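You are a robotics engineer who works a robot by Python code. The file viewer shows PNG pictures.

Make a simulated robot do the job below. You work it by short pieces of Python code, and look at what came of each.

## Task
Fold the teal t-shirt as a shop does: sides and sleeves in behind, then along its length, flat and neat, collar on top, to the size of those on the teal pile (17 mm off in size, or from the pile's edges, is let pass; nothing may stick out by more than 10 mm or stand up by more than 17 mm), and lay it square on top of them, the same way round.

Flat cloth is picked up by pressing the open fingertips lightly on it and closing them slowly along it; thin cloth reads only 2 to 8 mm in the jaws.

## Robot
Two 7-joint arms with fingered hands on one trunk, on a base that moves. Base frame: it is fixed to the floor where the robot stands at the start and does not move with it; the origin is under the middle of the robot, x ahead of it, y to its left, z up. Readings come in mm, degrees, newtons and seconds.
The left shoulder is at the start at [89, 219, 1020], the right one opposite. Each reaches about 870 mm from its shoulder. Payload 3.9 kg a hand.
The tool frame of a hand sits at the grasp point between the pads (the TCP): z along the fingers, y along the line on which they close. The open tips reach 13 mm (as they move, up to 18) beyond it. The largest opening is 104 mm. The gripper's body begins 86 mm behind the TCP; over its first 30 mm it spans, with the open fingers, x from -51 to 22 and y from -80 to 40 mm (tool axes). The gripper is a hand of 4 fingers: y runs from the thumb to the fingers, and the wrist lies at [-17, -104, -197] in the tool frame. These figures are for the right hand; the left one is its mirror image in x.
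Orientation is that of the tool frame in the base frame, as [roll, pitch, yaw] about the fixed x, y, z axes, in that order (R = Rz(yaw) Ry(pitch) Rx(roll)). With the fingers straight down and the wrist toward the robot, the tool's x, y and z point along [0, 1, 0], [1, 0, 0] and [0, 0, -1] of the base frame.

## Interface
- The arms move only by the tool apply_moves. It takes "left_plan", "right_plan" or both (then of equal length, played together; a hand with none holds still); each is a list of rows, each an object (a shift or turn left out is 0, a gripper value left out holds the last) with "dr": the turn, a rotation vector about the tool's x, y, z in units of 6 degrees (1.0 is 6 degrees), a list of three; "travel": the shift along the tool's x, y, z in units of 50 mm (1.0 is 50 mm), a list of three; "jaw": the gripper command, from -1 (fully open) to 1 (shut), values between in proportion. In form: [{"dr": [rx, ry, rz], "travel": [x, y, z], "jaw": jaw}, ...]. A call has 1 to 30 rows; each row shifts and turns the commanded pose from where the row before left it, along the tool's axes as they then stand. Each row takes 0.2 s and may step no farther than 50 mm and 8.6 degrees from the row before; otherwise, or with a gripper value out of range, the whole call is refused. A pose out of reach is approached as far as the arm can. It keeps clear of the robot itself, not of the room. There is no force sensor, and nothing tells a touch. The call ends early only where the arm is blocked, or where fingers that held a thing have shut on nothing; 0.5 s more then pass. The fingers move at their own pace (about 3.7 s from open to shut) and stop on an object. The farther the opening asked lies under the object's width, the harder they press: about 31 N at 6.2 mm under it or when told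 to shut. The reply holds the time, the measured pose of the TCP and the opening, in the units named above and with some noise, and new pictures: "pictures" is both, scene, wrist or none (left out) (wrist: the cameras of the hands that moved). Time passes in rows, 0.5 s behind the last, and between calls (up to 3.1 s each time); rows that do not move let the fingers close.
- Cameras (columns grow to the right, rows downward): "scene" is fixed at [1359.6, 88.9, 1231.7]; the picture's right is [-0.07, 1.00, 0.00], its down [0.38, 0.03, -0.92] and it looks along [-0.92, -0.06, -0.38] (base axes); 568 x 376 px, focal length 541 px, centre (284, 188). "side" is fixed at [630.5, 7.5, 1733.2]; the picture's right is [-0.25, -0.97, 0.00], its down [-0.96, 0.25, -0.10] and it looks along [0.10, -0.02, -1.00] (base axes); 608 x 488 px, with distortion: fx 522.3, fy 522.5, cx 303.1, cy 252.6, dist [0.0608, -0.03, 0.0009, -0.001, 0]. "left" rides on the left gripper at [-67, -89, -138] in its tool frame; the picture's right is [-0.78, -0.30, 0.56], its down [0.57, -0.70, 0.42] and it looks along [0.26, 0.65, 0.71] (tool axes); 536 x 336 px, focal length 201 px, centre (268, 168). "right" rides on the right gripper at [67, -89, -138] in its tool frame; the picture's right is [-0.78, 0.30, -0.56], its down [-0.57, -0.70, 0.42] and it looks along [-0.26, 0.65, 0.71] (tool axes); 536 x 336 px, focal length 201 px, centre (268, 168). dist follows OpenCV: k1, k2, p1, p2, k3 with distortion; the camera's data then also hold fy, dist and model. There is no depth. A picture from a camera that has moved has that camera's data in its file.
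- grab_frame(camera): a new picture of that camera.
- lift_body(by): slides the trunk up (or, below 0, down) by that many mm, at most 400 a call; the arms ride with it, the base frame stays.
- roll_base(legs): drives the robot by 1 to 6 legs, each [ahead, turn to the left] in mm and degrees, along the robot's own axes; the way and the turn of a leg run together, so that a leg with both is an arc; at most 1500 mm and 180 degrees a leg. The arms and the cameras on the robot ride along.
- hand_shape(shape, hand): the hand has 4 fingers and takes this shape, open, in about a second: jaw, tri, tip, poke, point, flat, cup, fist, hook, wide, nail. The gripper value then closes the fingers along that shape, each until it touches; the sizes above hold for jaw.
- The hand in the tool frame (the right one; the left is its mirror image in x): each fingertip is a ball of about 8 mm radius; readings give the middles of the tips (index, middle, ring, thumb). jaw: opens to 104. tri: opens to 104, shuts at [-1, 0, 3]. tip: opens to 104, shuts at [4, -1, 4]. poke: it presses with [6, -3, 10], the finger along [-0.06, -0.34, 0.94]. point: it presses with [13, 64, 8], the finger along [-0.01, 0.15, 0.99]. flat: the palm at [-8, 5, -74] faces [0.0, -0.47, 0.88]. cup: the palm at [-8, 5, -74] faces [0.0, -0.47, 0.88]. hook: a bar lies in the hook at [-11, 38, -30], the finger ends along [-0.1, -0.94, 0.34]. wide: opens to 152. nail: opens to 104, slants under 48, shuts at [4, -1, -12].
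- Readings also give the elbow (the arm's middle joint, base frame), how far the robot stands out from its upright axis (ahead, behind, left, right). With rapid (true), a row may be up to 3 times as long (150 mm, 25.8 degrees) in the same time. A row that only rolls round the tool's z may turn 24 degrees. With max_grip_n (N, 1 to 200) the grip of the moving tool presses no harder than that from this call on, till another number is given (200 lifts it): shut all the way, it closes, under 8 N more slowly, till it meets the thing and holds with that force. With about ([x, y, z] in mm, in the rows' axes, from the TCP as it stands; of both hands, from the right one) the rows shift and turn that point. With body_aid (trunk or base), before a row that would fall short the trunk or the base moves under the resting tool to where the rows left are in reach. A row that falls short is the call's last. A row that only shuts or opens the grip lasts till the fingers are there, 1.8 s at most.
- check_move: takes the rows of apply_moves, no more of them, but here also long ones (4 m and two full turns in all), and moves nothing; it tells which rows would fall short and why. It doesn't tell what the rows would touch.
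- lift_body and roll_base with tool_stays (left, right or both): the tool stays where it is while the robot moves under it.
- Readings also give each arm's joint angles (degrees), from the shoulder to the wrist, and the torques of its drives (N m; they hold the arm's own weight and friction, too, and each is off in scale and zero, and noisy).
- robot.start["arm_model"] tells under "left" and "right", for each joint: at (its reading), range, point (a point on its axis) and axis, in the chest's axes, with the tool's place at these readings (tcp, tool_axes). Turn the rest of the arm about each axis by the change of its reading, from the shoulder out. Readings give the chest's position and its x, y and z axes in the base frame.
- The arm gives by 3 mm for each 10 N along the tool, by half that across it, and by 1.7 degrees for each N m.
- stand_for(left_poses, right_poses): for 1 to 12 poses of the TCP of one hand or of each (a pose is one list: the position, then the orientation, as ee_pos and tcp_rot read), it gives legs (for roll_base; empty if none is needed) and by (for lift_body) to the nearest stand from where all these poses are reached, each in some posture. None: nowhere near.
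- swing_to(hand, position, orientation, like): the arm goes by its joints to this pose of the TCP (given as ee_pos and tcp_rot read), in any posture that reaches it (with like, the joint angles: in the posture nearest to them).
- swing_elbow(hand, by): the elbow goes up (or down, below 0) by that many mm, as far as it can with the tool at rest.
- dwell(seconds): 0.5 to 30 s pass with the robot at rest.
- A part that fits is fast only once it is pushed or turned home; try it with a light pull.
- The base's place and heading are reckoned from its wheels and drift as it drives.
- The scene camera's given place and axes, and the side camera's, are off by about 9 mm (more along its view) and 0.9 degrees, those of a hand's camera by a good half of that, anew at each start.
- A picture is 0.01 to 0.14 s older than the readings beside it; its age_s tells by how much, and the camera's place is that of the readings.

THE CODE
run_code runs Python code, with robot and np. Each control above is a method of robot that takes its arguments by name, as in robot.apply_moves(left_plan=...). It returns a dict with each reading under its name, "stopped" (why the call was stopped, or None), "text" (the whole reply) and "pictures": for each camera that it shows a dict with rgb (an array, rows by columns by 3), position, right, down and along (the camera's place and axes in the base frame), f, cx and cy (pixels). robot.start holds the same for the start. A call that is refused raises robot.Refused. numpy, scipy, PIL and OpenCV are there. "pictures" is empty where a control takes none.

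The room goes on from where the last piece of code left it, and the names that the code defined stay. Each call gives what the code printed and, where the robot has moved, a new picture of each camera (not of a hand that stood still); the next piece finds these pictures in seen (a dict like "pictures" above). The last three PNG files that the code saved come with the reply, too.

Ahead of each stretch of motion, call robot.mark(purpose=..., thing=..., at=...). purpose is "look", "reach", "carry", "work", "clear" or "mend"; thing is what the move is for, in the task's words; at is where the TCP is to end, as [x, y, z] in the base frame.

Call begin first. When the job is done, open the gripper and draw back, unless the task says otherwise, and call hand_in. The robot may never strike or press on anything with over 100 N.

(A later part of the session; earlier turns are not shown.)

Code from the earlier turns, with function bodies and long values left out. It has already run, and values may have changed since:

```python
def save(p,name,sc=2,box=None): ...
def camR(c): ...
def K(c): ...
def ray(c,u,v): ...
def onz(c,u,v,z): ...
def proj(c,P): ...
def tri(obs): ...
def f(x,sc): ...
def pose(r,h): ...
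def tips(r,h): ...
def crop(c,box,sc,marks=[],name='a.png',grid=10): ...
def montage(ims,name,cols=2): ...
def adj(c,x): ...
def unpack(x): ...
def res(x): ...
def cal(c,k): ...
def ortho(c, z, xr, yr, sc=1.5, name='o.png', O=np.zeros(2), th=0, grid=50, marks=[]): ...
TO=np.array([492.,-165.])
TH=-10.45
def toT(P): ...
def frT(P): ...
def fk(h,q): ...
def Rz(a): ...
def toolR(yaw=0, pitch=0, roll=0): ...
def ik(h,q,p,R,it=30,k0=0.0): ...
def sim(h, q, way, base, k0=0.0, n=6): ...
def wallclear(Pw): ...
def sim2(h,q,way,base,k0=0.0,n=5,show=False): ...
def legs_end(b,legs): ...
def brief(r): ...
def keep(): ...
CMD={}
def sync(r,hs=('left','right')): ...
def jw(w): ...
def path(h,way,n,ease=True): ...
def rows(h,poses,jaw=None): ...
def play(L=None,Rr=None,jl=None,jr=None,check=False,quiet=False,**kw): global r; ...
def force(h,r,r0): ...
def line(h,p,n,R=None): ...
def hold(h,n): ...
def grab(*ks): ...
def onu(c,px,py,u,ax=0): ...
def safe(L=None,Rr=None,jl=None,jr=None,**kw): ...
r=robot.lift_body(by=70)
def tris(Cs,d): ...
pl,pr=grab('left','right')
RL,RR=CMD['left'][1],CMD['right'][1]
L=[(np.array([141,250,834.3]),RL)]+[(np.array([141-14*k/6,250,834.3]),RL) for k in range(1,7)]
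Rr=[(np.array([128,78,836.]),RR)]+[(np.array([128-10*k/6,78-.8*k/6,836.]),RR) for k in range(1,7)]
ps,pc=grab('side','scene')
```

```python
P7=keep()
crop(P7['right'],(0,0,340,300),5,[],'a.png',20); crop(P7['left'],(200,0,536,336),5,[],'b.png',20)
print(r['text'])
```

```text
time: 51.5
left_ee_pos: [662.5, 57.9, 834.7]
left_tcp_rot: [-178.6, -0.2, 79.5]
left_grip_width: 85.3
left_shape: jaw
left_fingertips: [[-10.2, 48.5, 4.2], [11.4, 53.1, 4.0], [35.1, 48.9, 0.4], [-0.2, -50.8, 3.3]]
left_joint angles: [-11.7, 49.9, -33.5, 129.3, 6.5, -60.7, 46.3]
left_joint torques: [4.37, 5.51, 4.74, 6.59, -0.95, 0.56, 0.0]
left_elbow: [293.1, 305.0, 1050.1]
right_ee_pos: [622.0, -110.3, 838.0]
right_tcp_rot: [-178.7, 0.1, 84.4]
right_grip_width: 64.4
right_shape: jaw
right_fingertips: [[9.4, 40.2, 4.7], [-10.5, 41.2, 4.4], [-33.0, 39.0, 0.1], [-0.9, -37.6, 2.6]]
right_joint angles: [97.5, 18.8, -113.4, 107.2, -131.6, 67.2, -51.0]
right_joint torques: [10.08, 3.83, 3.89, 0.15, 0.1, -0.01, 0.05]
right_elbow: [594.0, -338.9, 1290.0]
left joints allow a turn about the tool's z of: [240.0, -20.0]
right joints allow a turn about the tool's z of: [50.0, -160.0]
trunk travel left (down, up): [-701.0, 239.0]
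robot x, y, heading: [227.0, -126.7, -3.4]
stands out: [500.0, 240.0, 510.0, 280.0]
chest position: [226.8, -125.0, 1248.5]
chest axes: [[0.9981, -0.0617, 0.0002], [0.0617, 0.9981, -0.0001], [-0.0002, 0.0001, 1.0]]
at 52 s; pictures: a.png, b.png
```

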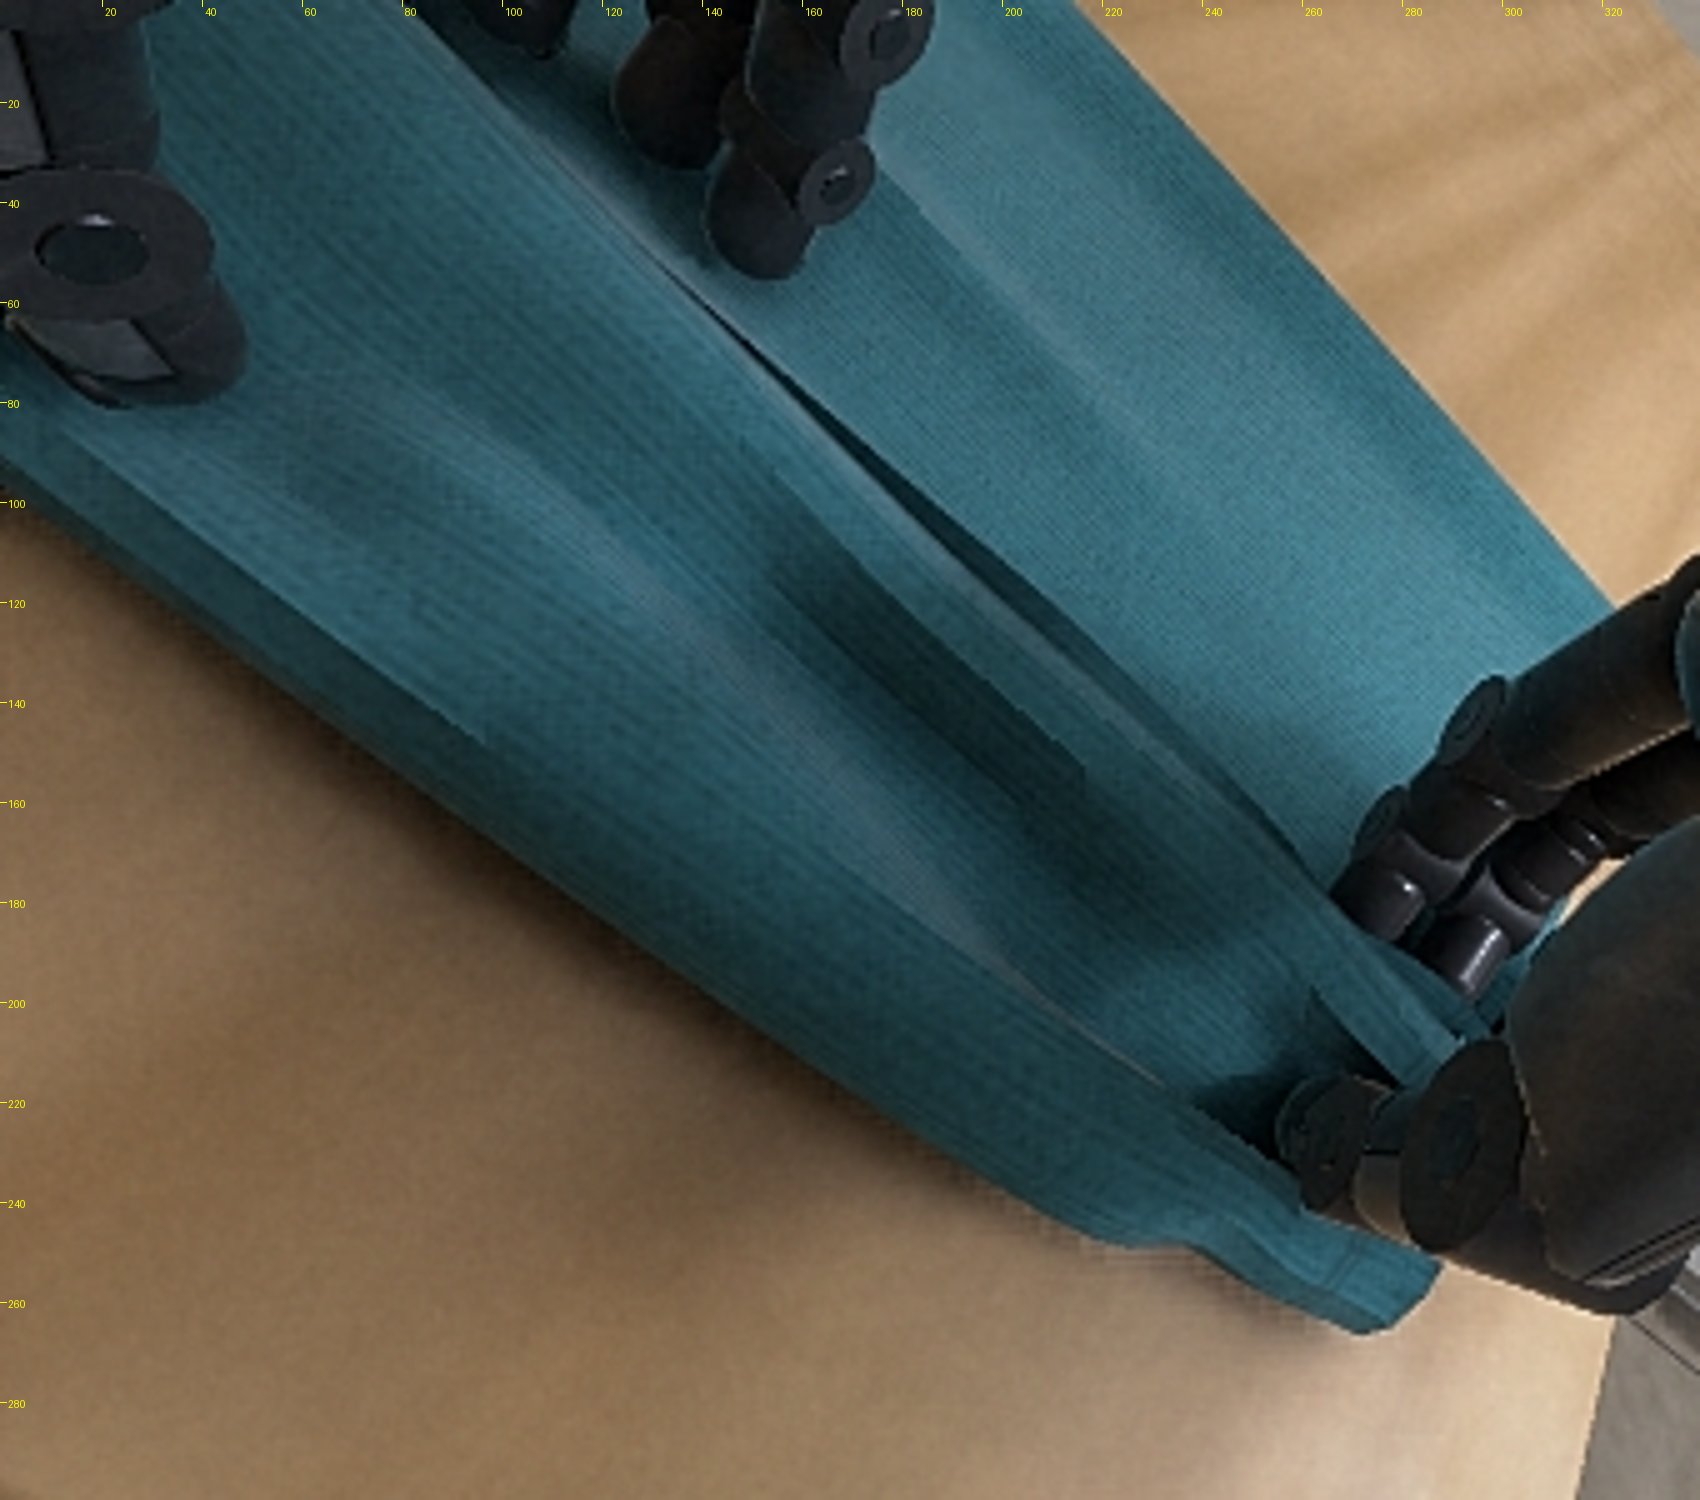

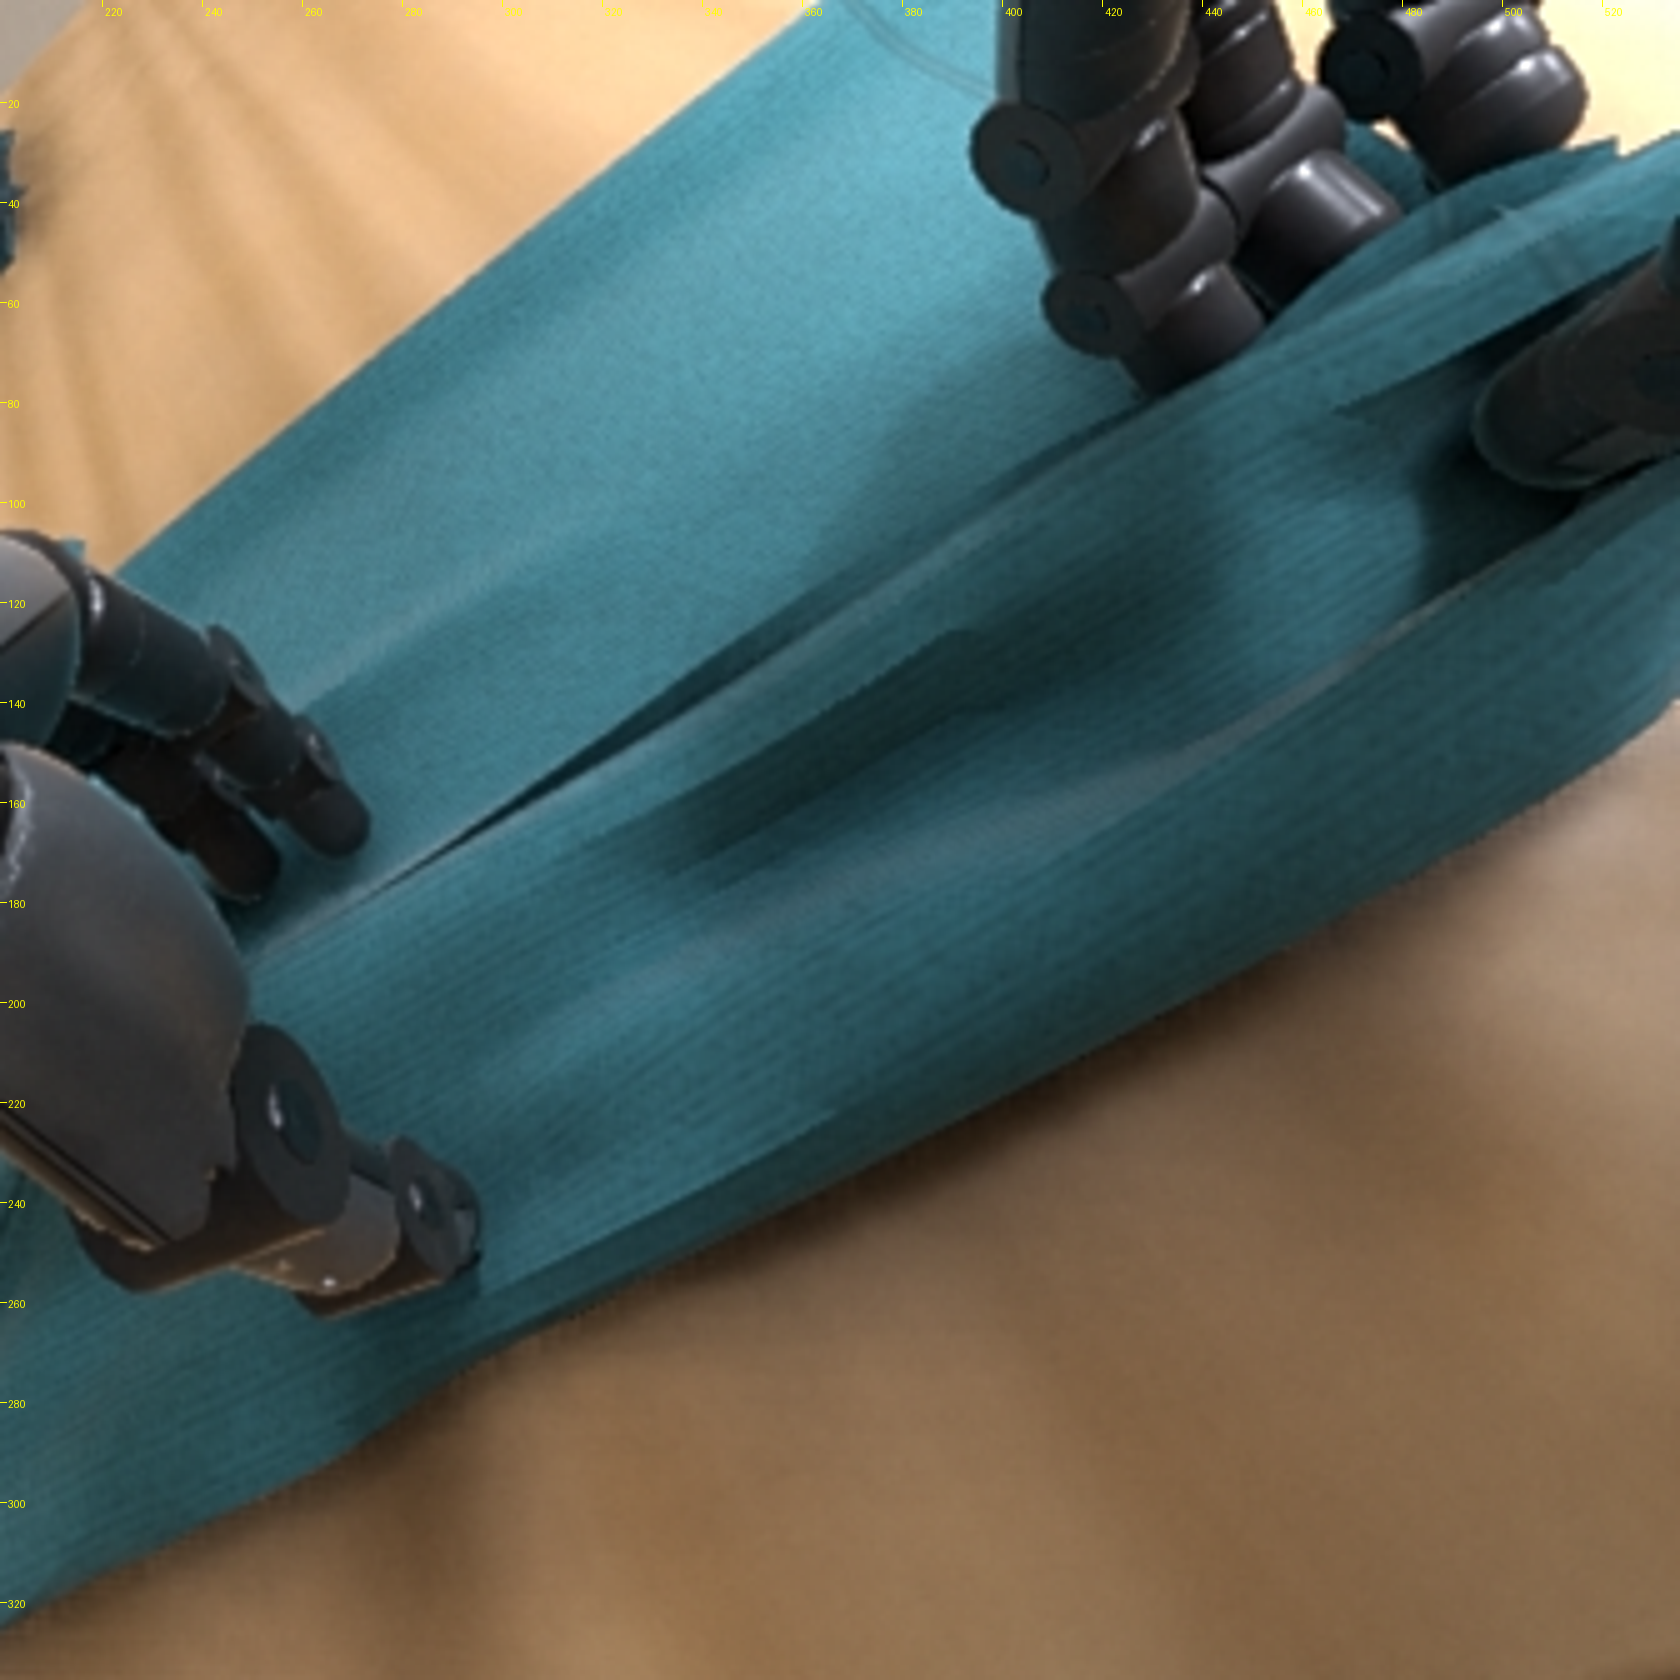

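```python
robot.mark(purpose='mend',thing='teal t-shirt: hump by the first fold',at=frT([112,78,880]).tolist())
L=path('left',[([127,250,845],RL),([150,245,890],toolR(-10,0))],7)
Rr=path('right',[([118,77,846],RR),([108,77,885],RR)],7)
safe(L,Rr,quiet=True)
ps,pc,pl,pr=grab('side','scene','left','right')
ortho(cal(ps,'side'),832,(0,450),(0,560),2.2,'a.png',TO,TH,20); crop(pc,(90,220,480,376),4.5,[],'b.png',10);crop(pr,(0,0,340,336),4,[],'c.png',20)
```

```text
left err [ 0.3  0.1 -0.1] ang [0.2 0.  0.1] w 83.5 tq [5.04, 6.46, 5.98, 6.22, -1.14, 0.78, 0.05]
right err [ 0.2 -0.3  1. ] ang [0. 0. 0.] w 69.1 tq [11.41, 4.86, 5.05, -0.78, -0.23, 0.51, 0.14]
at 54 s; pictures: scene, right, left, side, a.png, b.png, c.png
```

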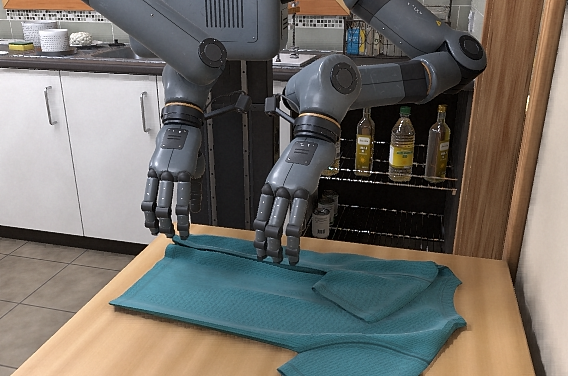

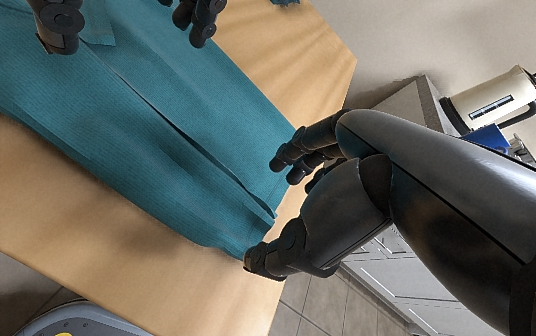

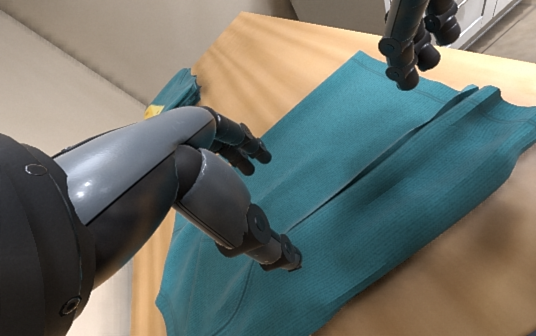

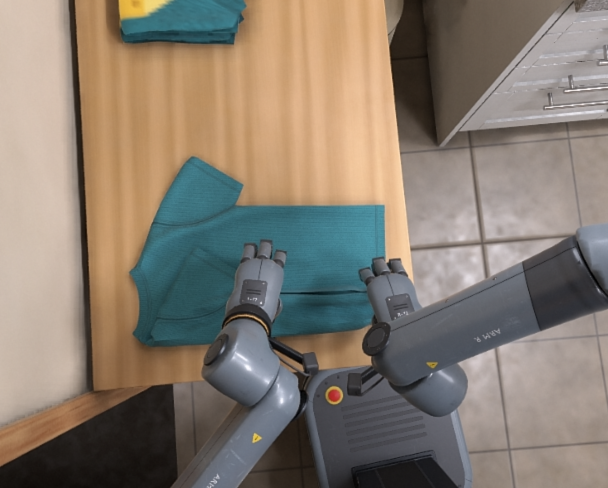

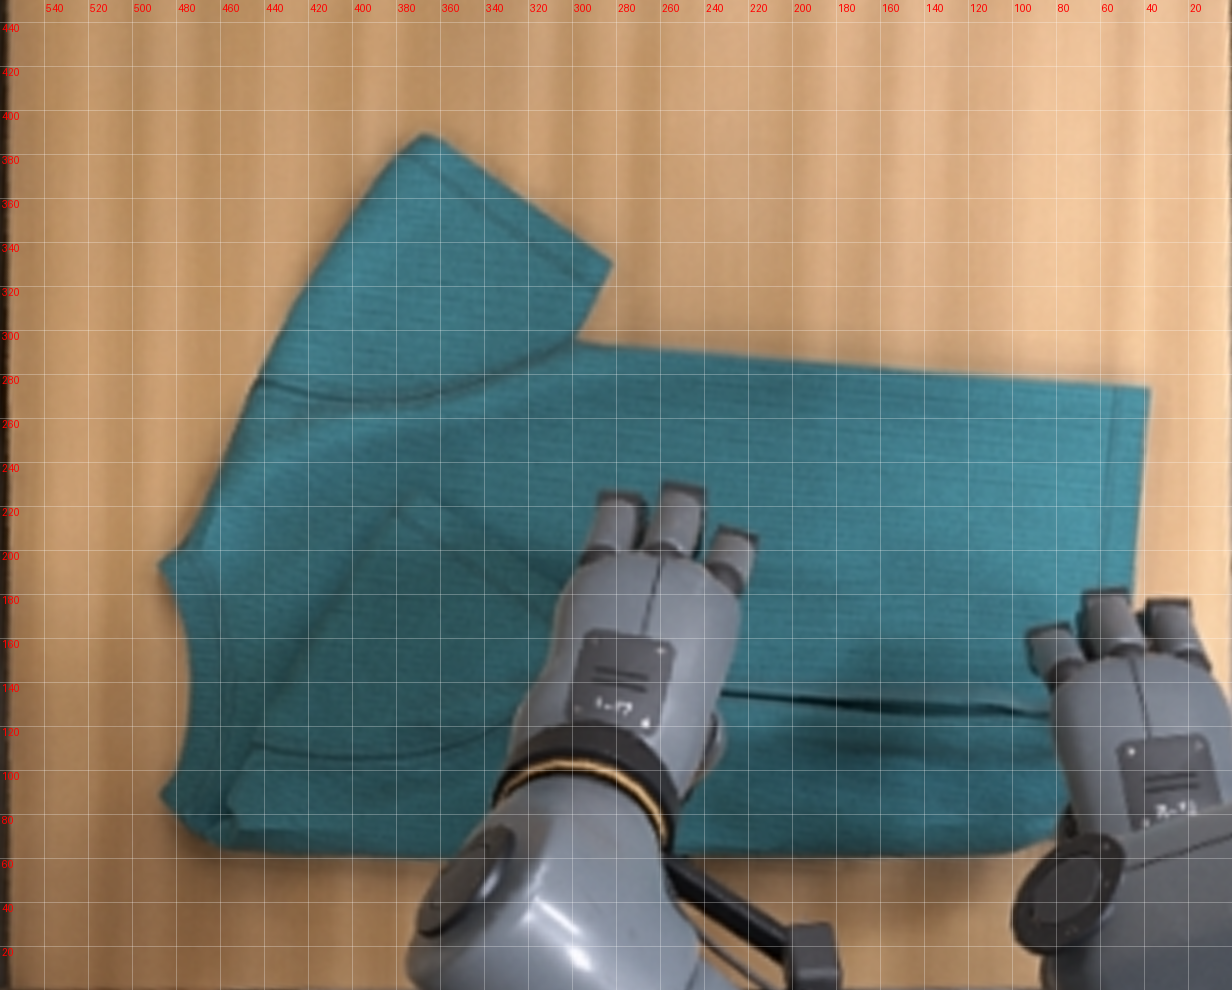

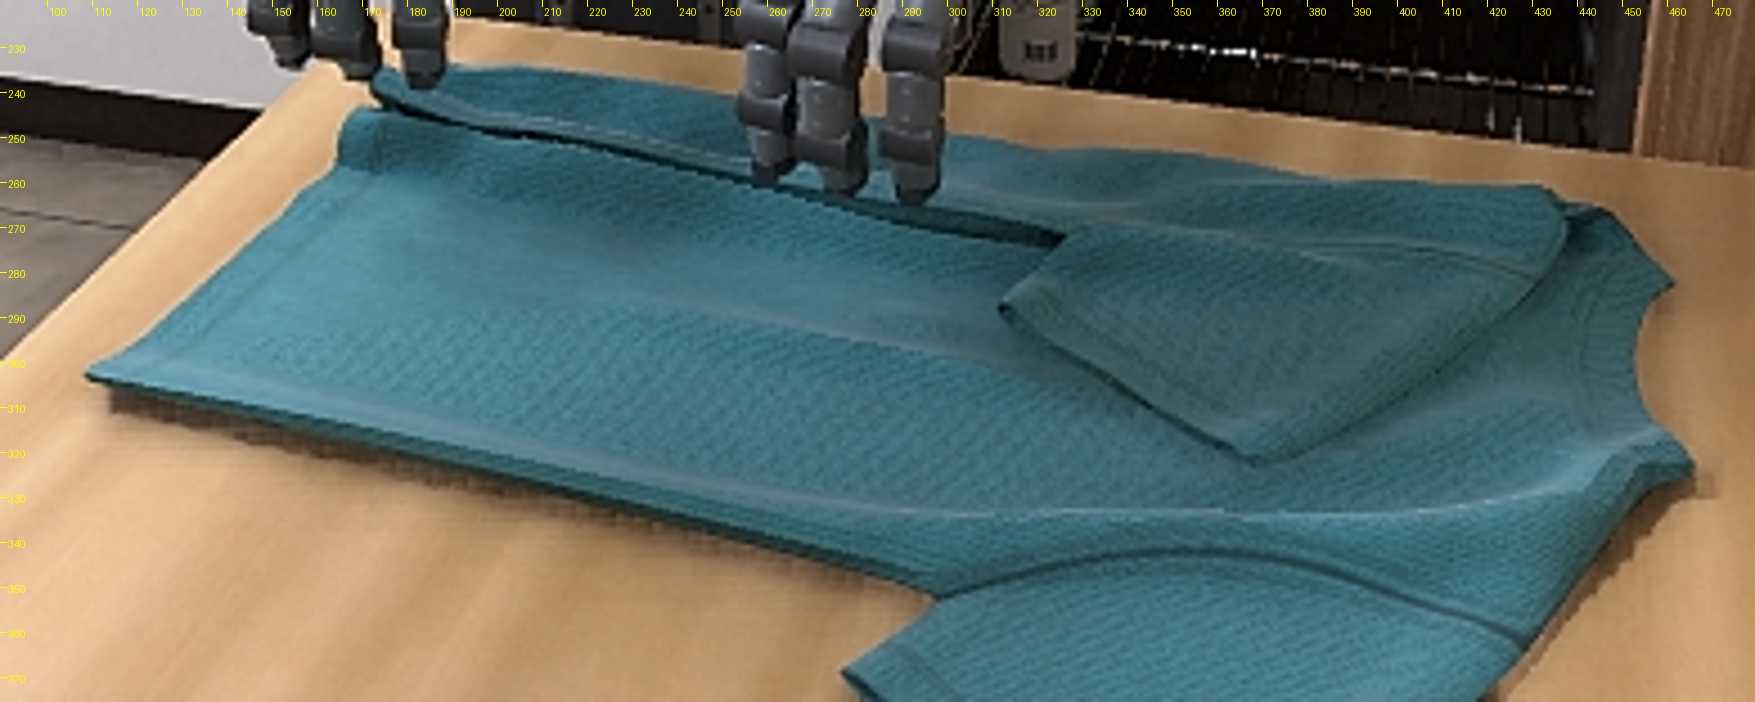

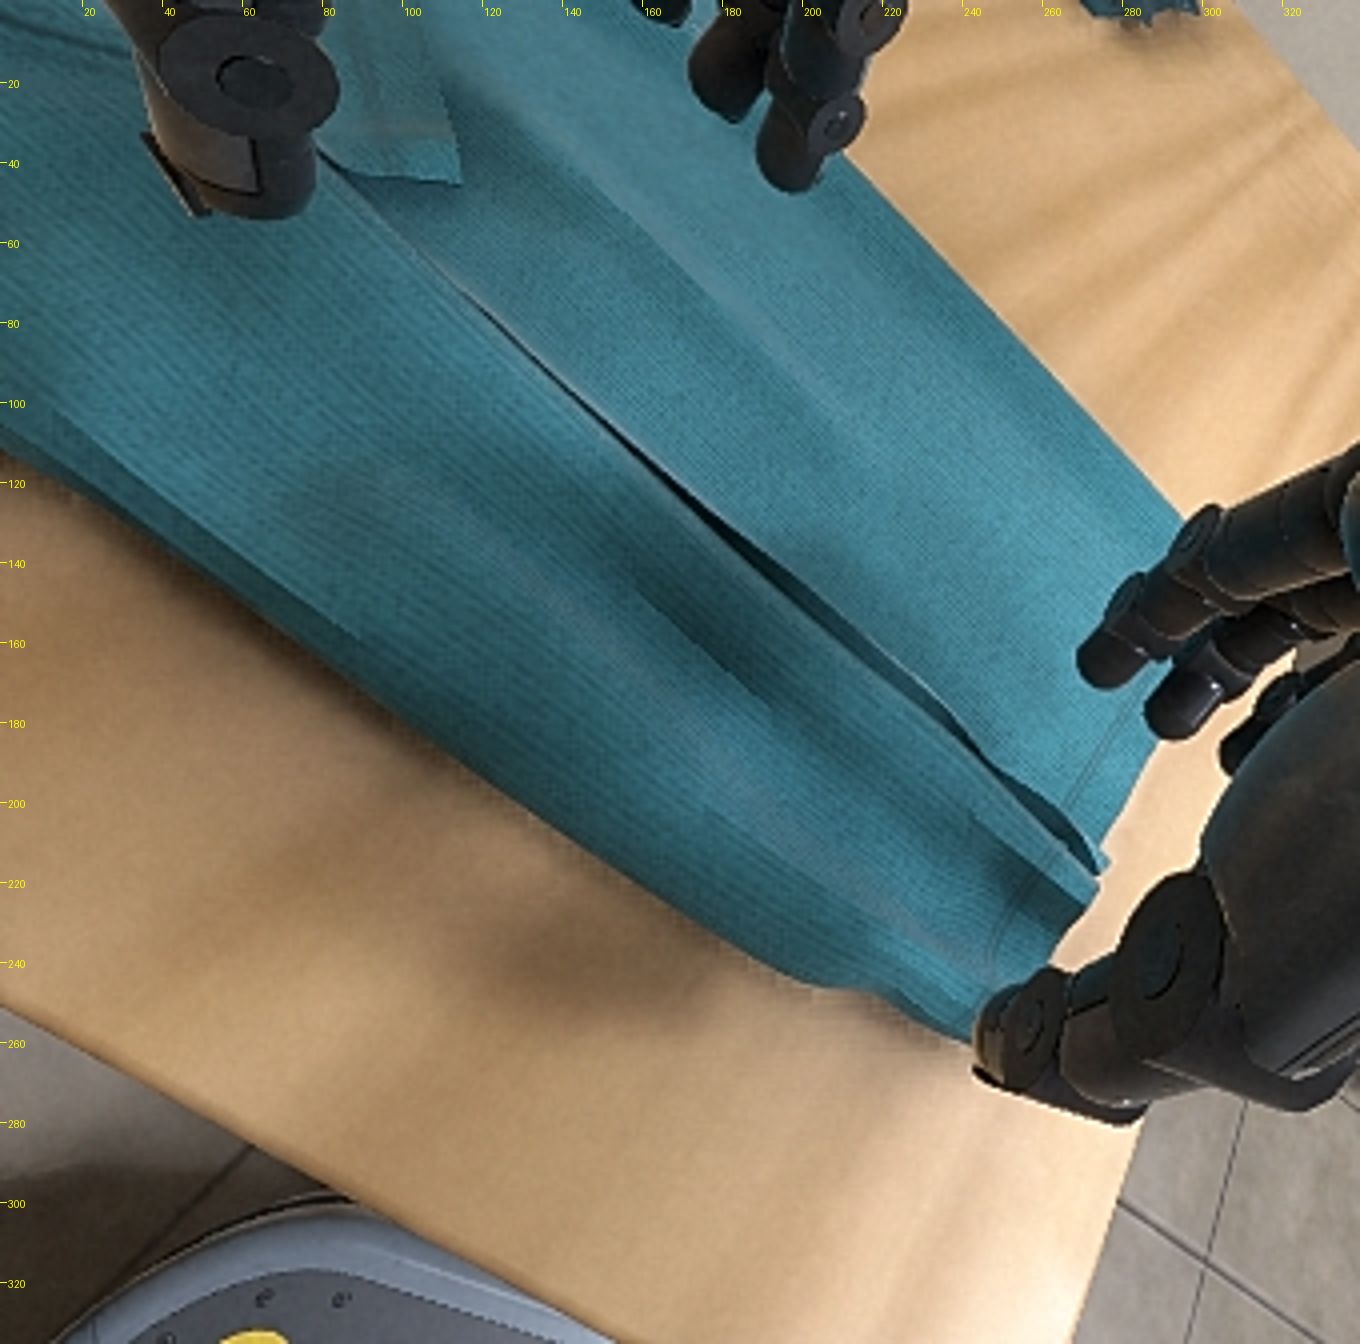

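```python
robot.mark(purpose='mend',thing='teal t-shirt: pull the pleat out at the hem',at=frT([228,98,836]).tolist())
L=path('left',[([205,170,890],toolR(-48,0),.5),([228,98,868],toolR(-75,0),1)],15)
Rr=path('right',[([84,84,872],toolR(5,0))],15)
print(sim2('left',r['left_joint angles'],[L[7],L[-1]],(-267,-9,7,1248),0,show=True))
safe(L,Rr,1.0,1.0)
print(r['left_fingertips'],r['right_fingertips'])
```

```text
left [207.7 163.8 889.8] err 0 q [ 22.  57. -44. 121.  56. -54.  -2.] elbow [-135.  456. 1099.] wrist [ 154.  255. 1086.]
left [228.  98. 868.] err 0 q [ 36.  46. -52. 107.  73. -58. -29.] elbow [ -64.  414. 1093.] wrist [ 217.  203. 1065.]
(0, 134, [121, 107])
t 57.8 stopped None
left T [227.6  96.9 867.6] rot [180.0, 0.1, 4.4] w 0.0 elbow [ -65.9  412.  1088.1] q [35.3, 45.2, -50.7, 107.2, 73.0, -58.8, -29.6]
right T [ 84.2  83.4 872.8] rot [-179.9, -0.1, 84.5] w 0.0 elbow [ 126.8 -141.2 1309. ] q [101.4, 18.1, -109.5, 113.9, -128.7, 73.4, -47.3]
base T [-267.6  -10.4] 7.049999999999999 chest [227.4, -125.3, 1247.1]
left err [-0.4 -1.1 -0.4] ang [ 0.  -0.1  0.1] w 0.0 tq [12.87, 4.63, 7.88, 4.09, -0.33, 0.79, -0.04]
right err [ 0.2 -0.6  0.8] ang [0.1 0.1 0. ] w 0.0 tq [11.03, 4.73, 4.86, -0.44, -0.26, 0.44, 0.16]
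[[-6.8, 4.2, 4.4], [12.1, 2.8, 2.7], [30.1, 3.6, -0.4], [-0.9, -7.8, 3.1]] [[6.7, 4.4, 3.2], [-12.0, 2.8, 2.6], [-29.7, 3.4, 0.5], [-0.7, -4.3, 1.6]]
at 58 s; pictures: scene, right, left, side
```

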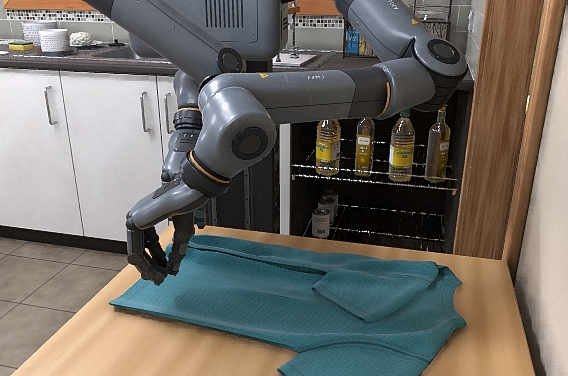

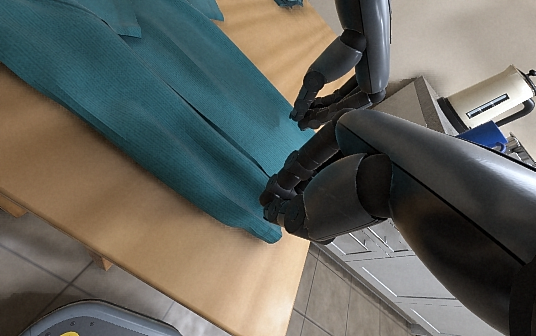

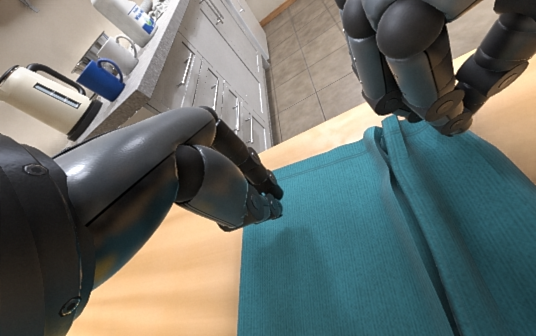

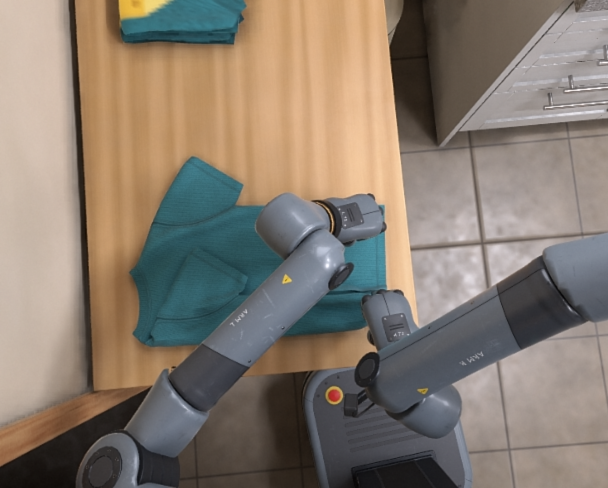

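```python
r0=r
safe(line('left',[228,98,833.5],5),line('right',[85,84,836],5),quiet=True)
print([force(h,r,r0) for h in CMD]); r1_=r
safe(line('left',[260,104,833.5],7),hold('right',7),quiet=True)
print([force(h,r,r0) for h in CMD])
ps,pc,pl,pr=grab('side','scene','left','right')
ortho(cal(ps,'side'),832,(0,450),(0,560),2.2,'a.png',TO,TH,20); crop(pl,(200,60,536,336),4,[],'b.png',20);crop(pr,(0,0,340,336),4,[],'c.png',20)
```

```text
left err [-0.2 -1.4  2.1] ang [-0.2 -0.   0. ] w 0.0 tq [10.85, 4.76, 6.02, 3.55, -0.51, 0.26, -0.03]
right err [ 0.  -0.3  2.3] ang [-0.   0.1  0. ] w 0.0 tq [9.15, 3.15, 3.75, -0.36, -0.2, 0.22, 0.16]
[array([-0.8,  0.1, -4. ]), array([-0.2,  0.7, -6.3])]
left err [-0.7 -1.4  2.3] ang [-0.2 -0.1  0.1] w 0.0 tq [12.75, 4.65, 6.49, 3.21, -0.62, 0.5, -0.1]
right err [ 0.  -0.2  2.1] ang [-0.1  0.1  0.2] w 0.0 tq [9.11, 3.3, 3.95, -0.19, -0.11, 0.06, 0.1]
[array([ 0.7, -0.1, -2.6]), array([-0.6,  0.9, -5.9])]
at 61 s; pictures: scene, right, left, side, a.png, b.png, c.png
```

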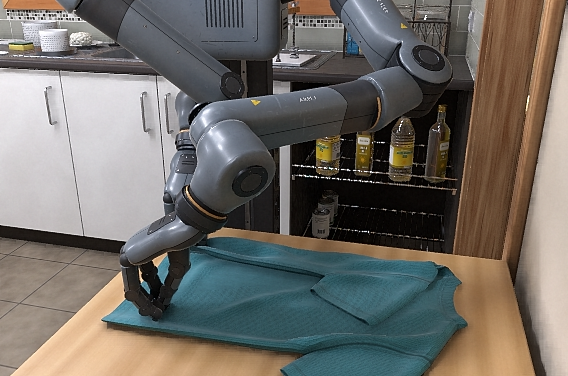

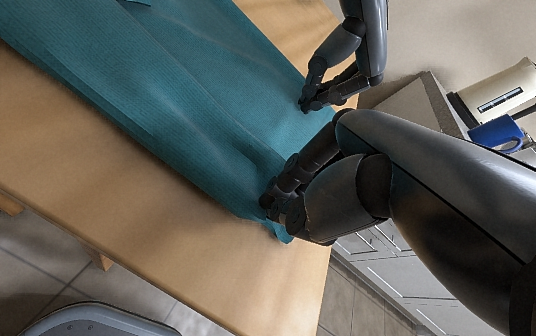

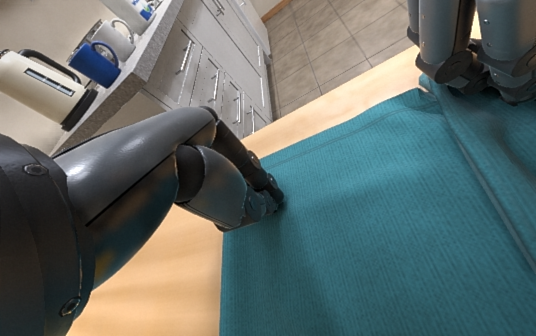

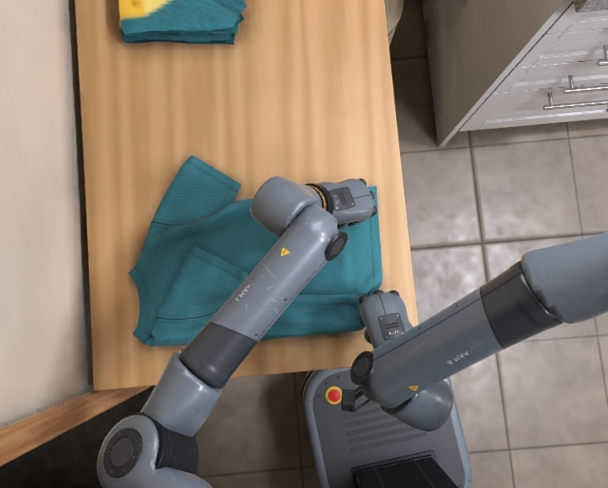

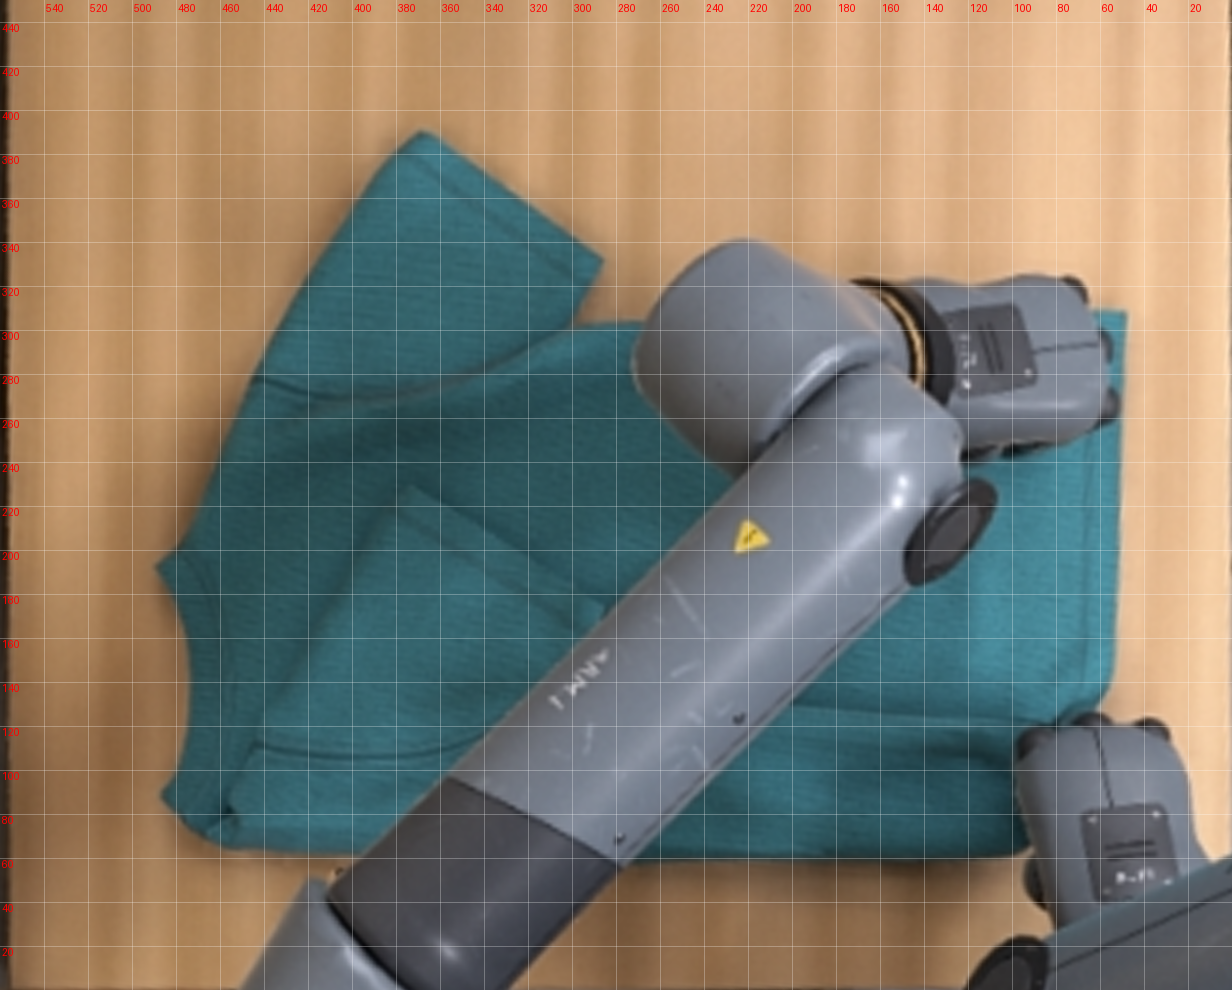

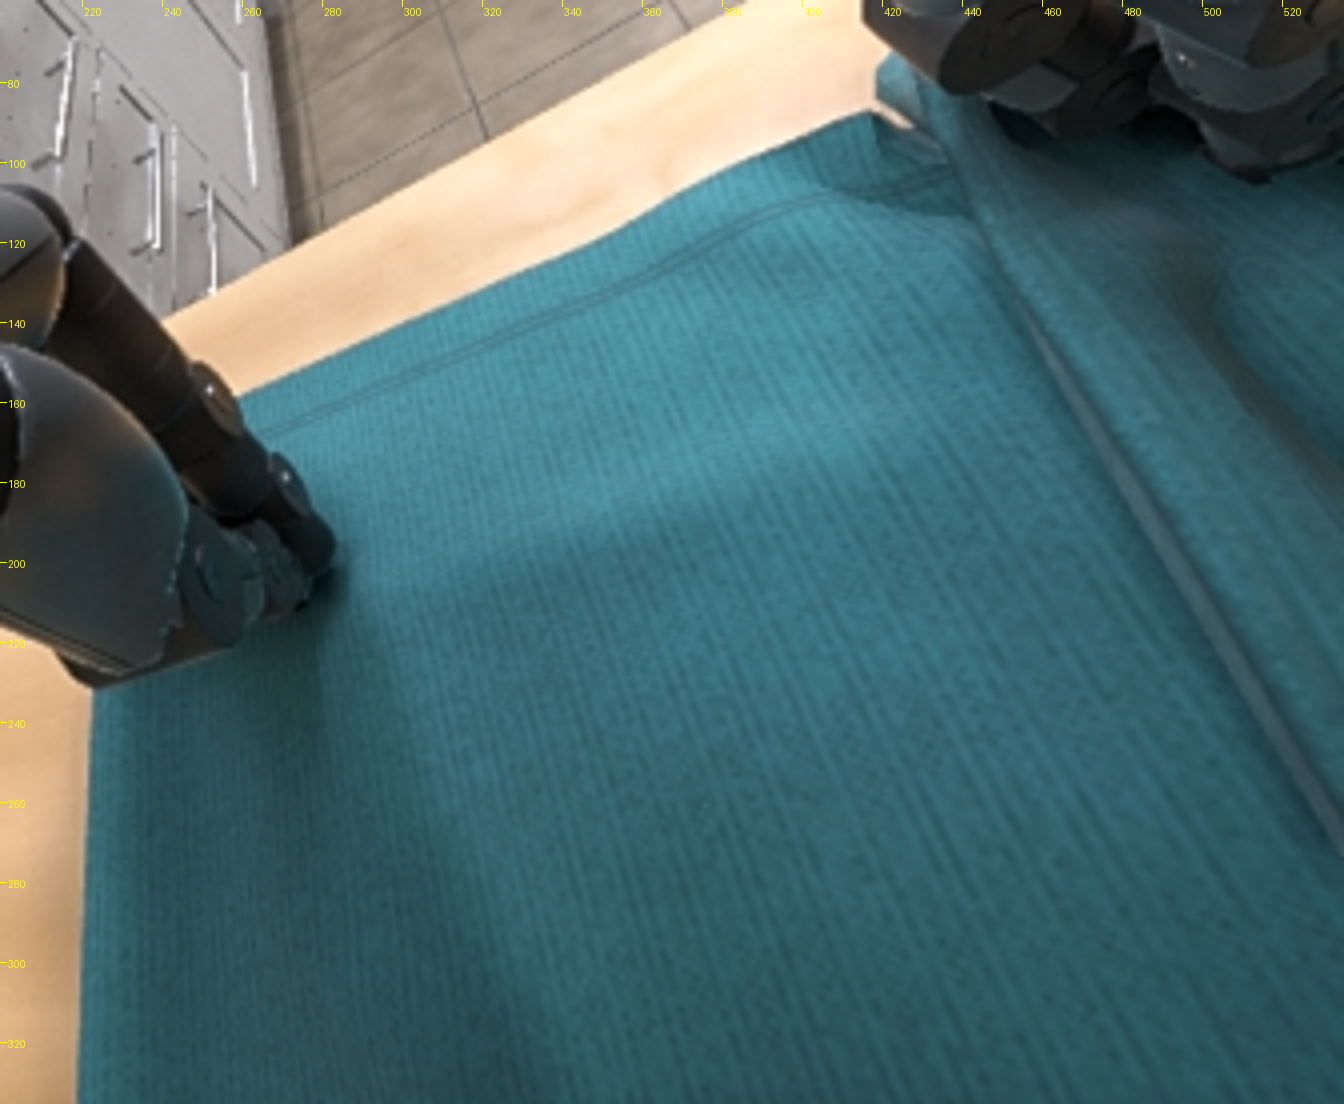

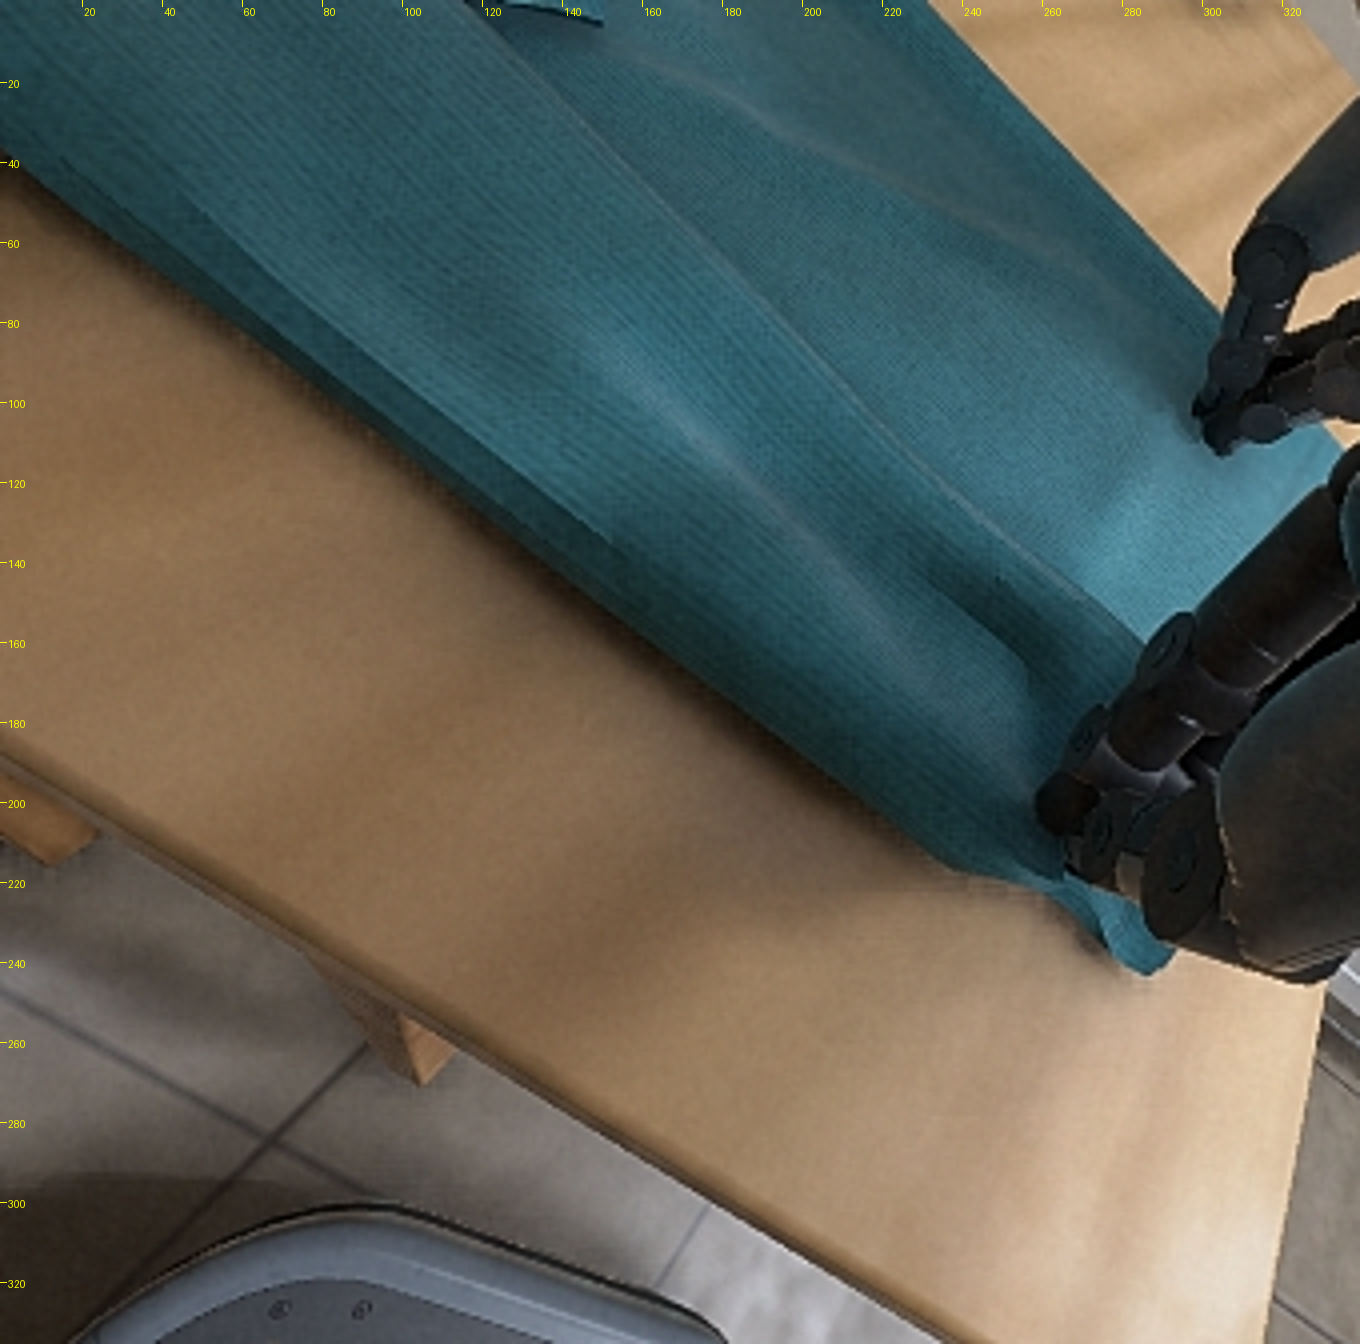

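```python
safe(line('left',[276,101,832.5],5),hold('right',5),quiet=True)
print([force(h,r,r0) for h in CMD])
ps,pc,pl,pr=grab('side','scene','left','right')
ortho(cal(ps,'side'),832,(0,450),(0,560),2.2,'a.png',TO,TH,20); crop(pl,(200,60,536,336),4,[],'b.png',20);crop(pr,(0,0,340,336),4,[],'c.png',20)
```

```text
left err [-0.9 -0.8  3.2] ang [-0.2 -0.1  0.1] w 0.0 tq [13.64, 4.22, 5.84, 2.45, -0.84, 0.8, -0.11]
right err [-0.1 -0.2  2.2] ang [-0.1  0.1  0.2] w 0.0 tq [9.28, 3.2, 4.05, 0.2, 0.0, 0.02, 0.11]
[array([ 3.1, -1.5, -4.6]), array([-1.3,  0.6, -4.8])]
at 63 s; pictures: scene, left, side, a.png, b.png, c.png
```

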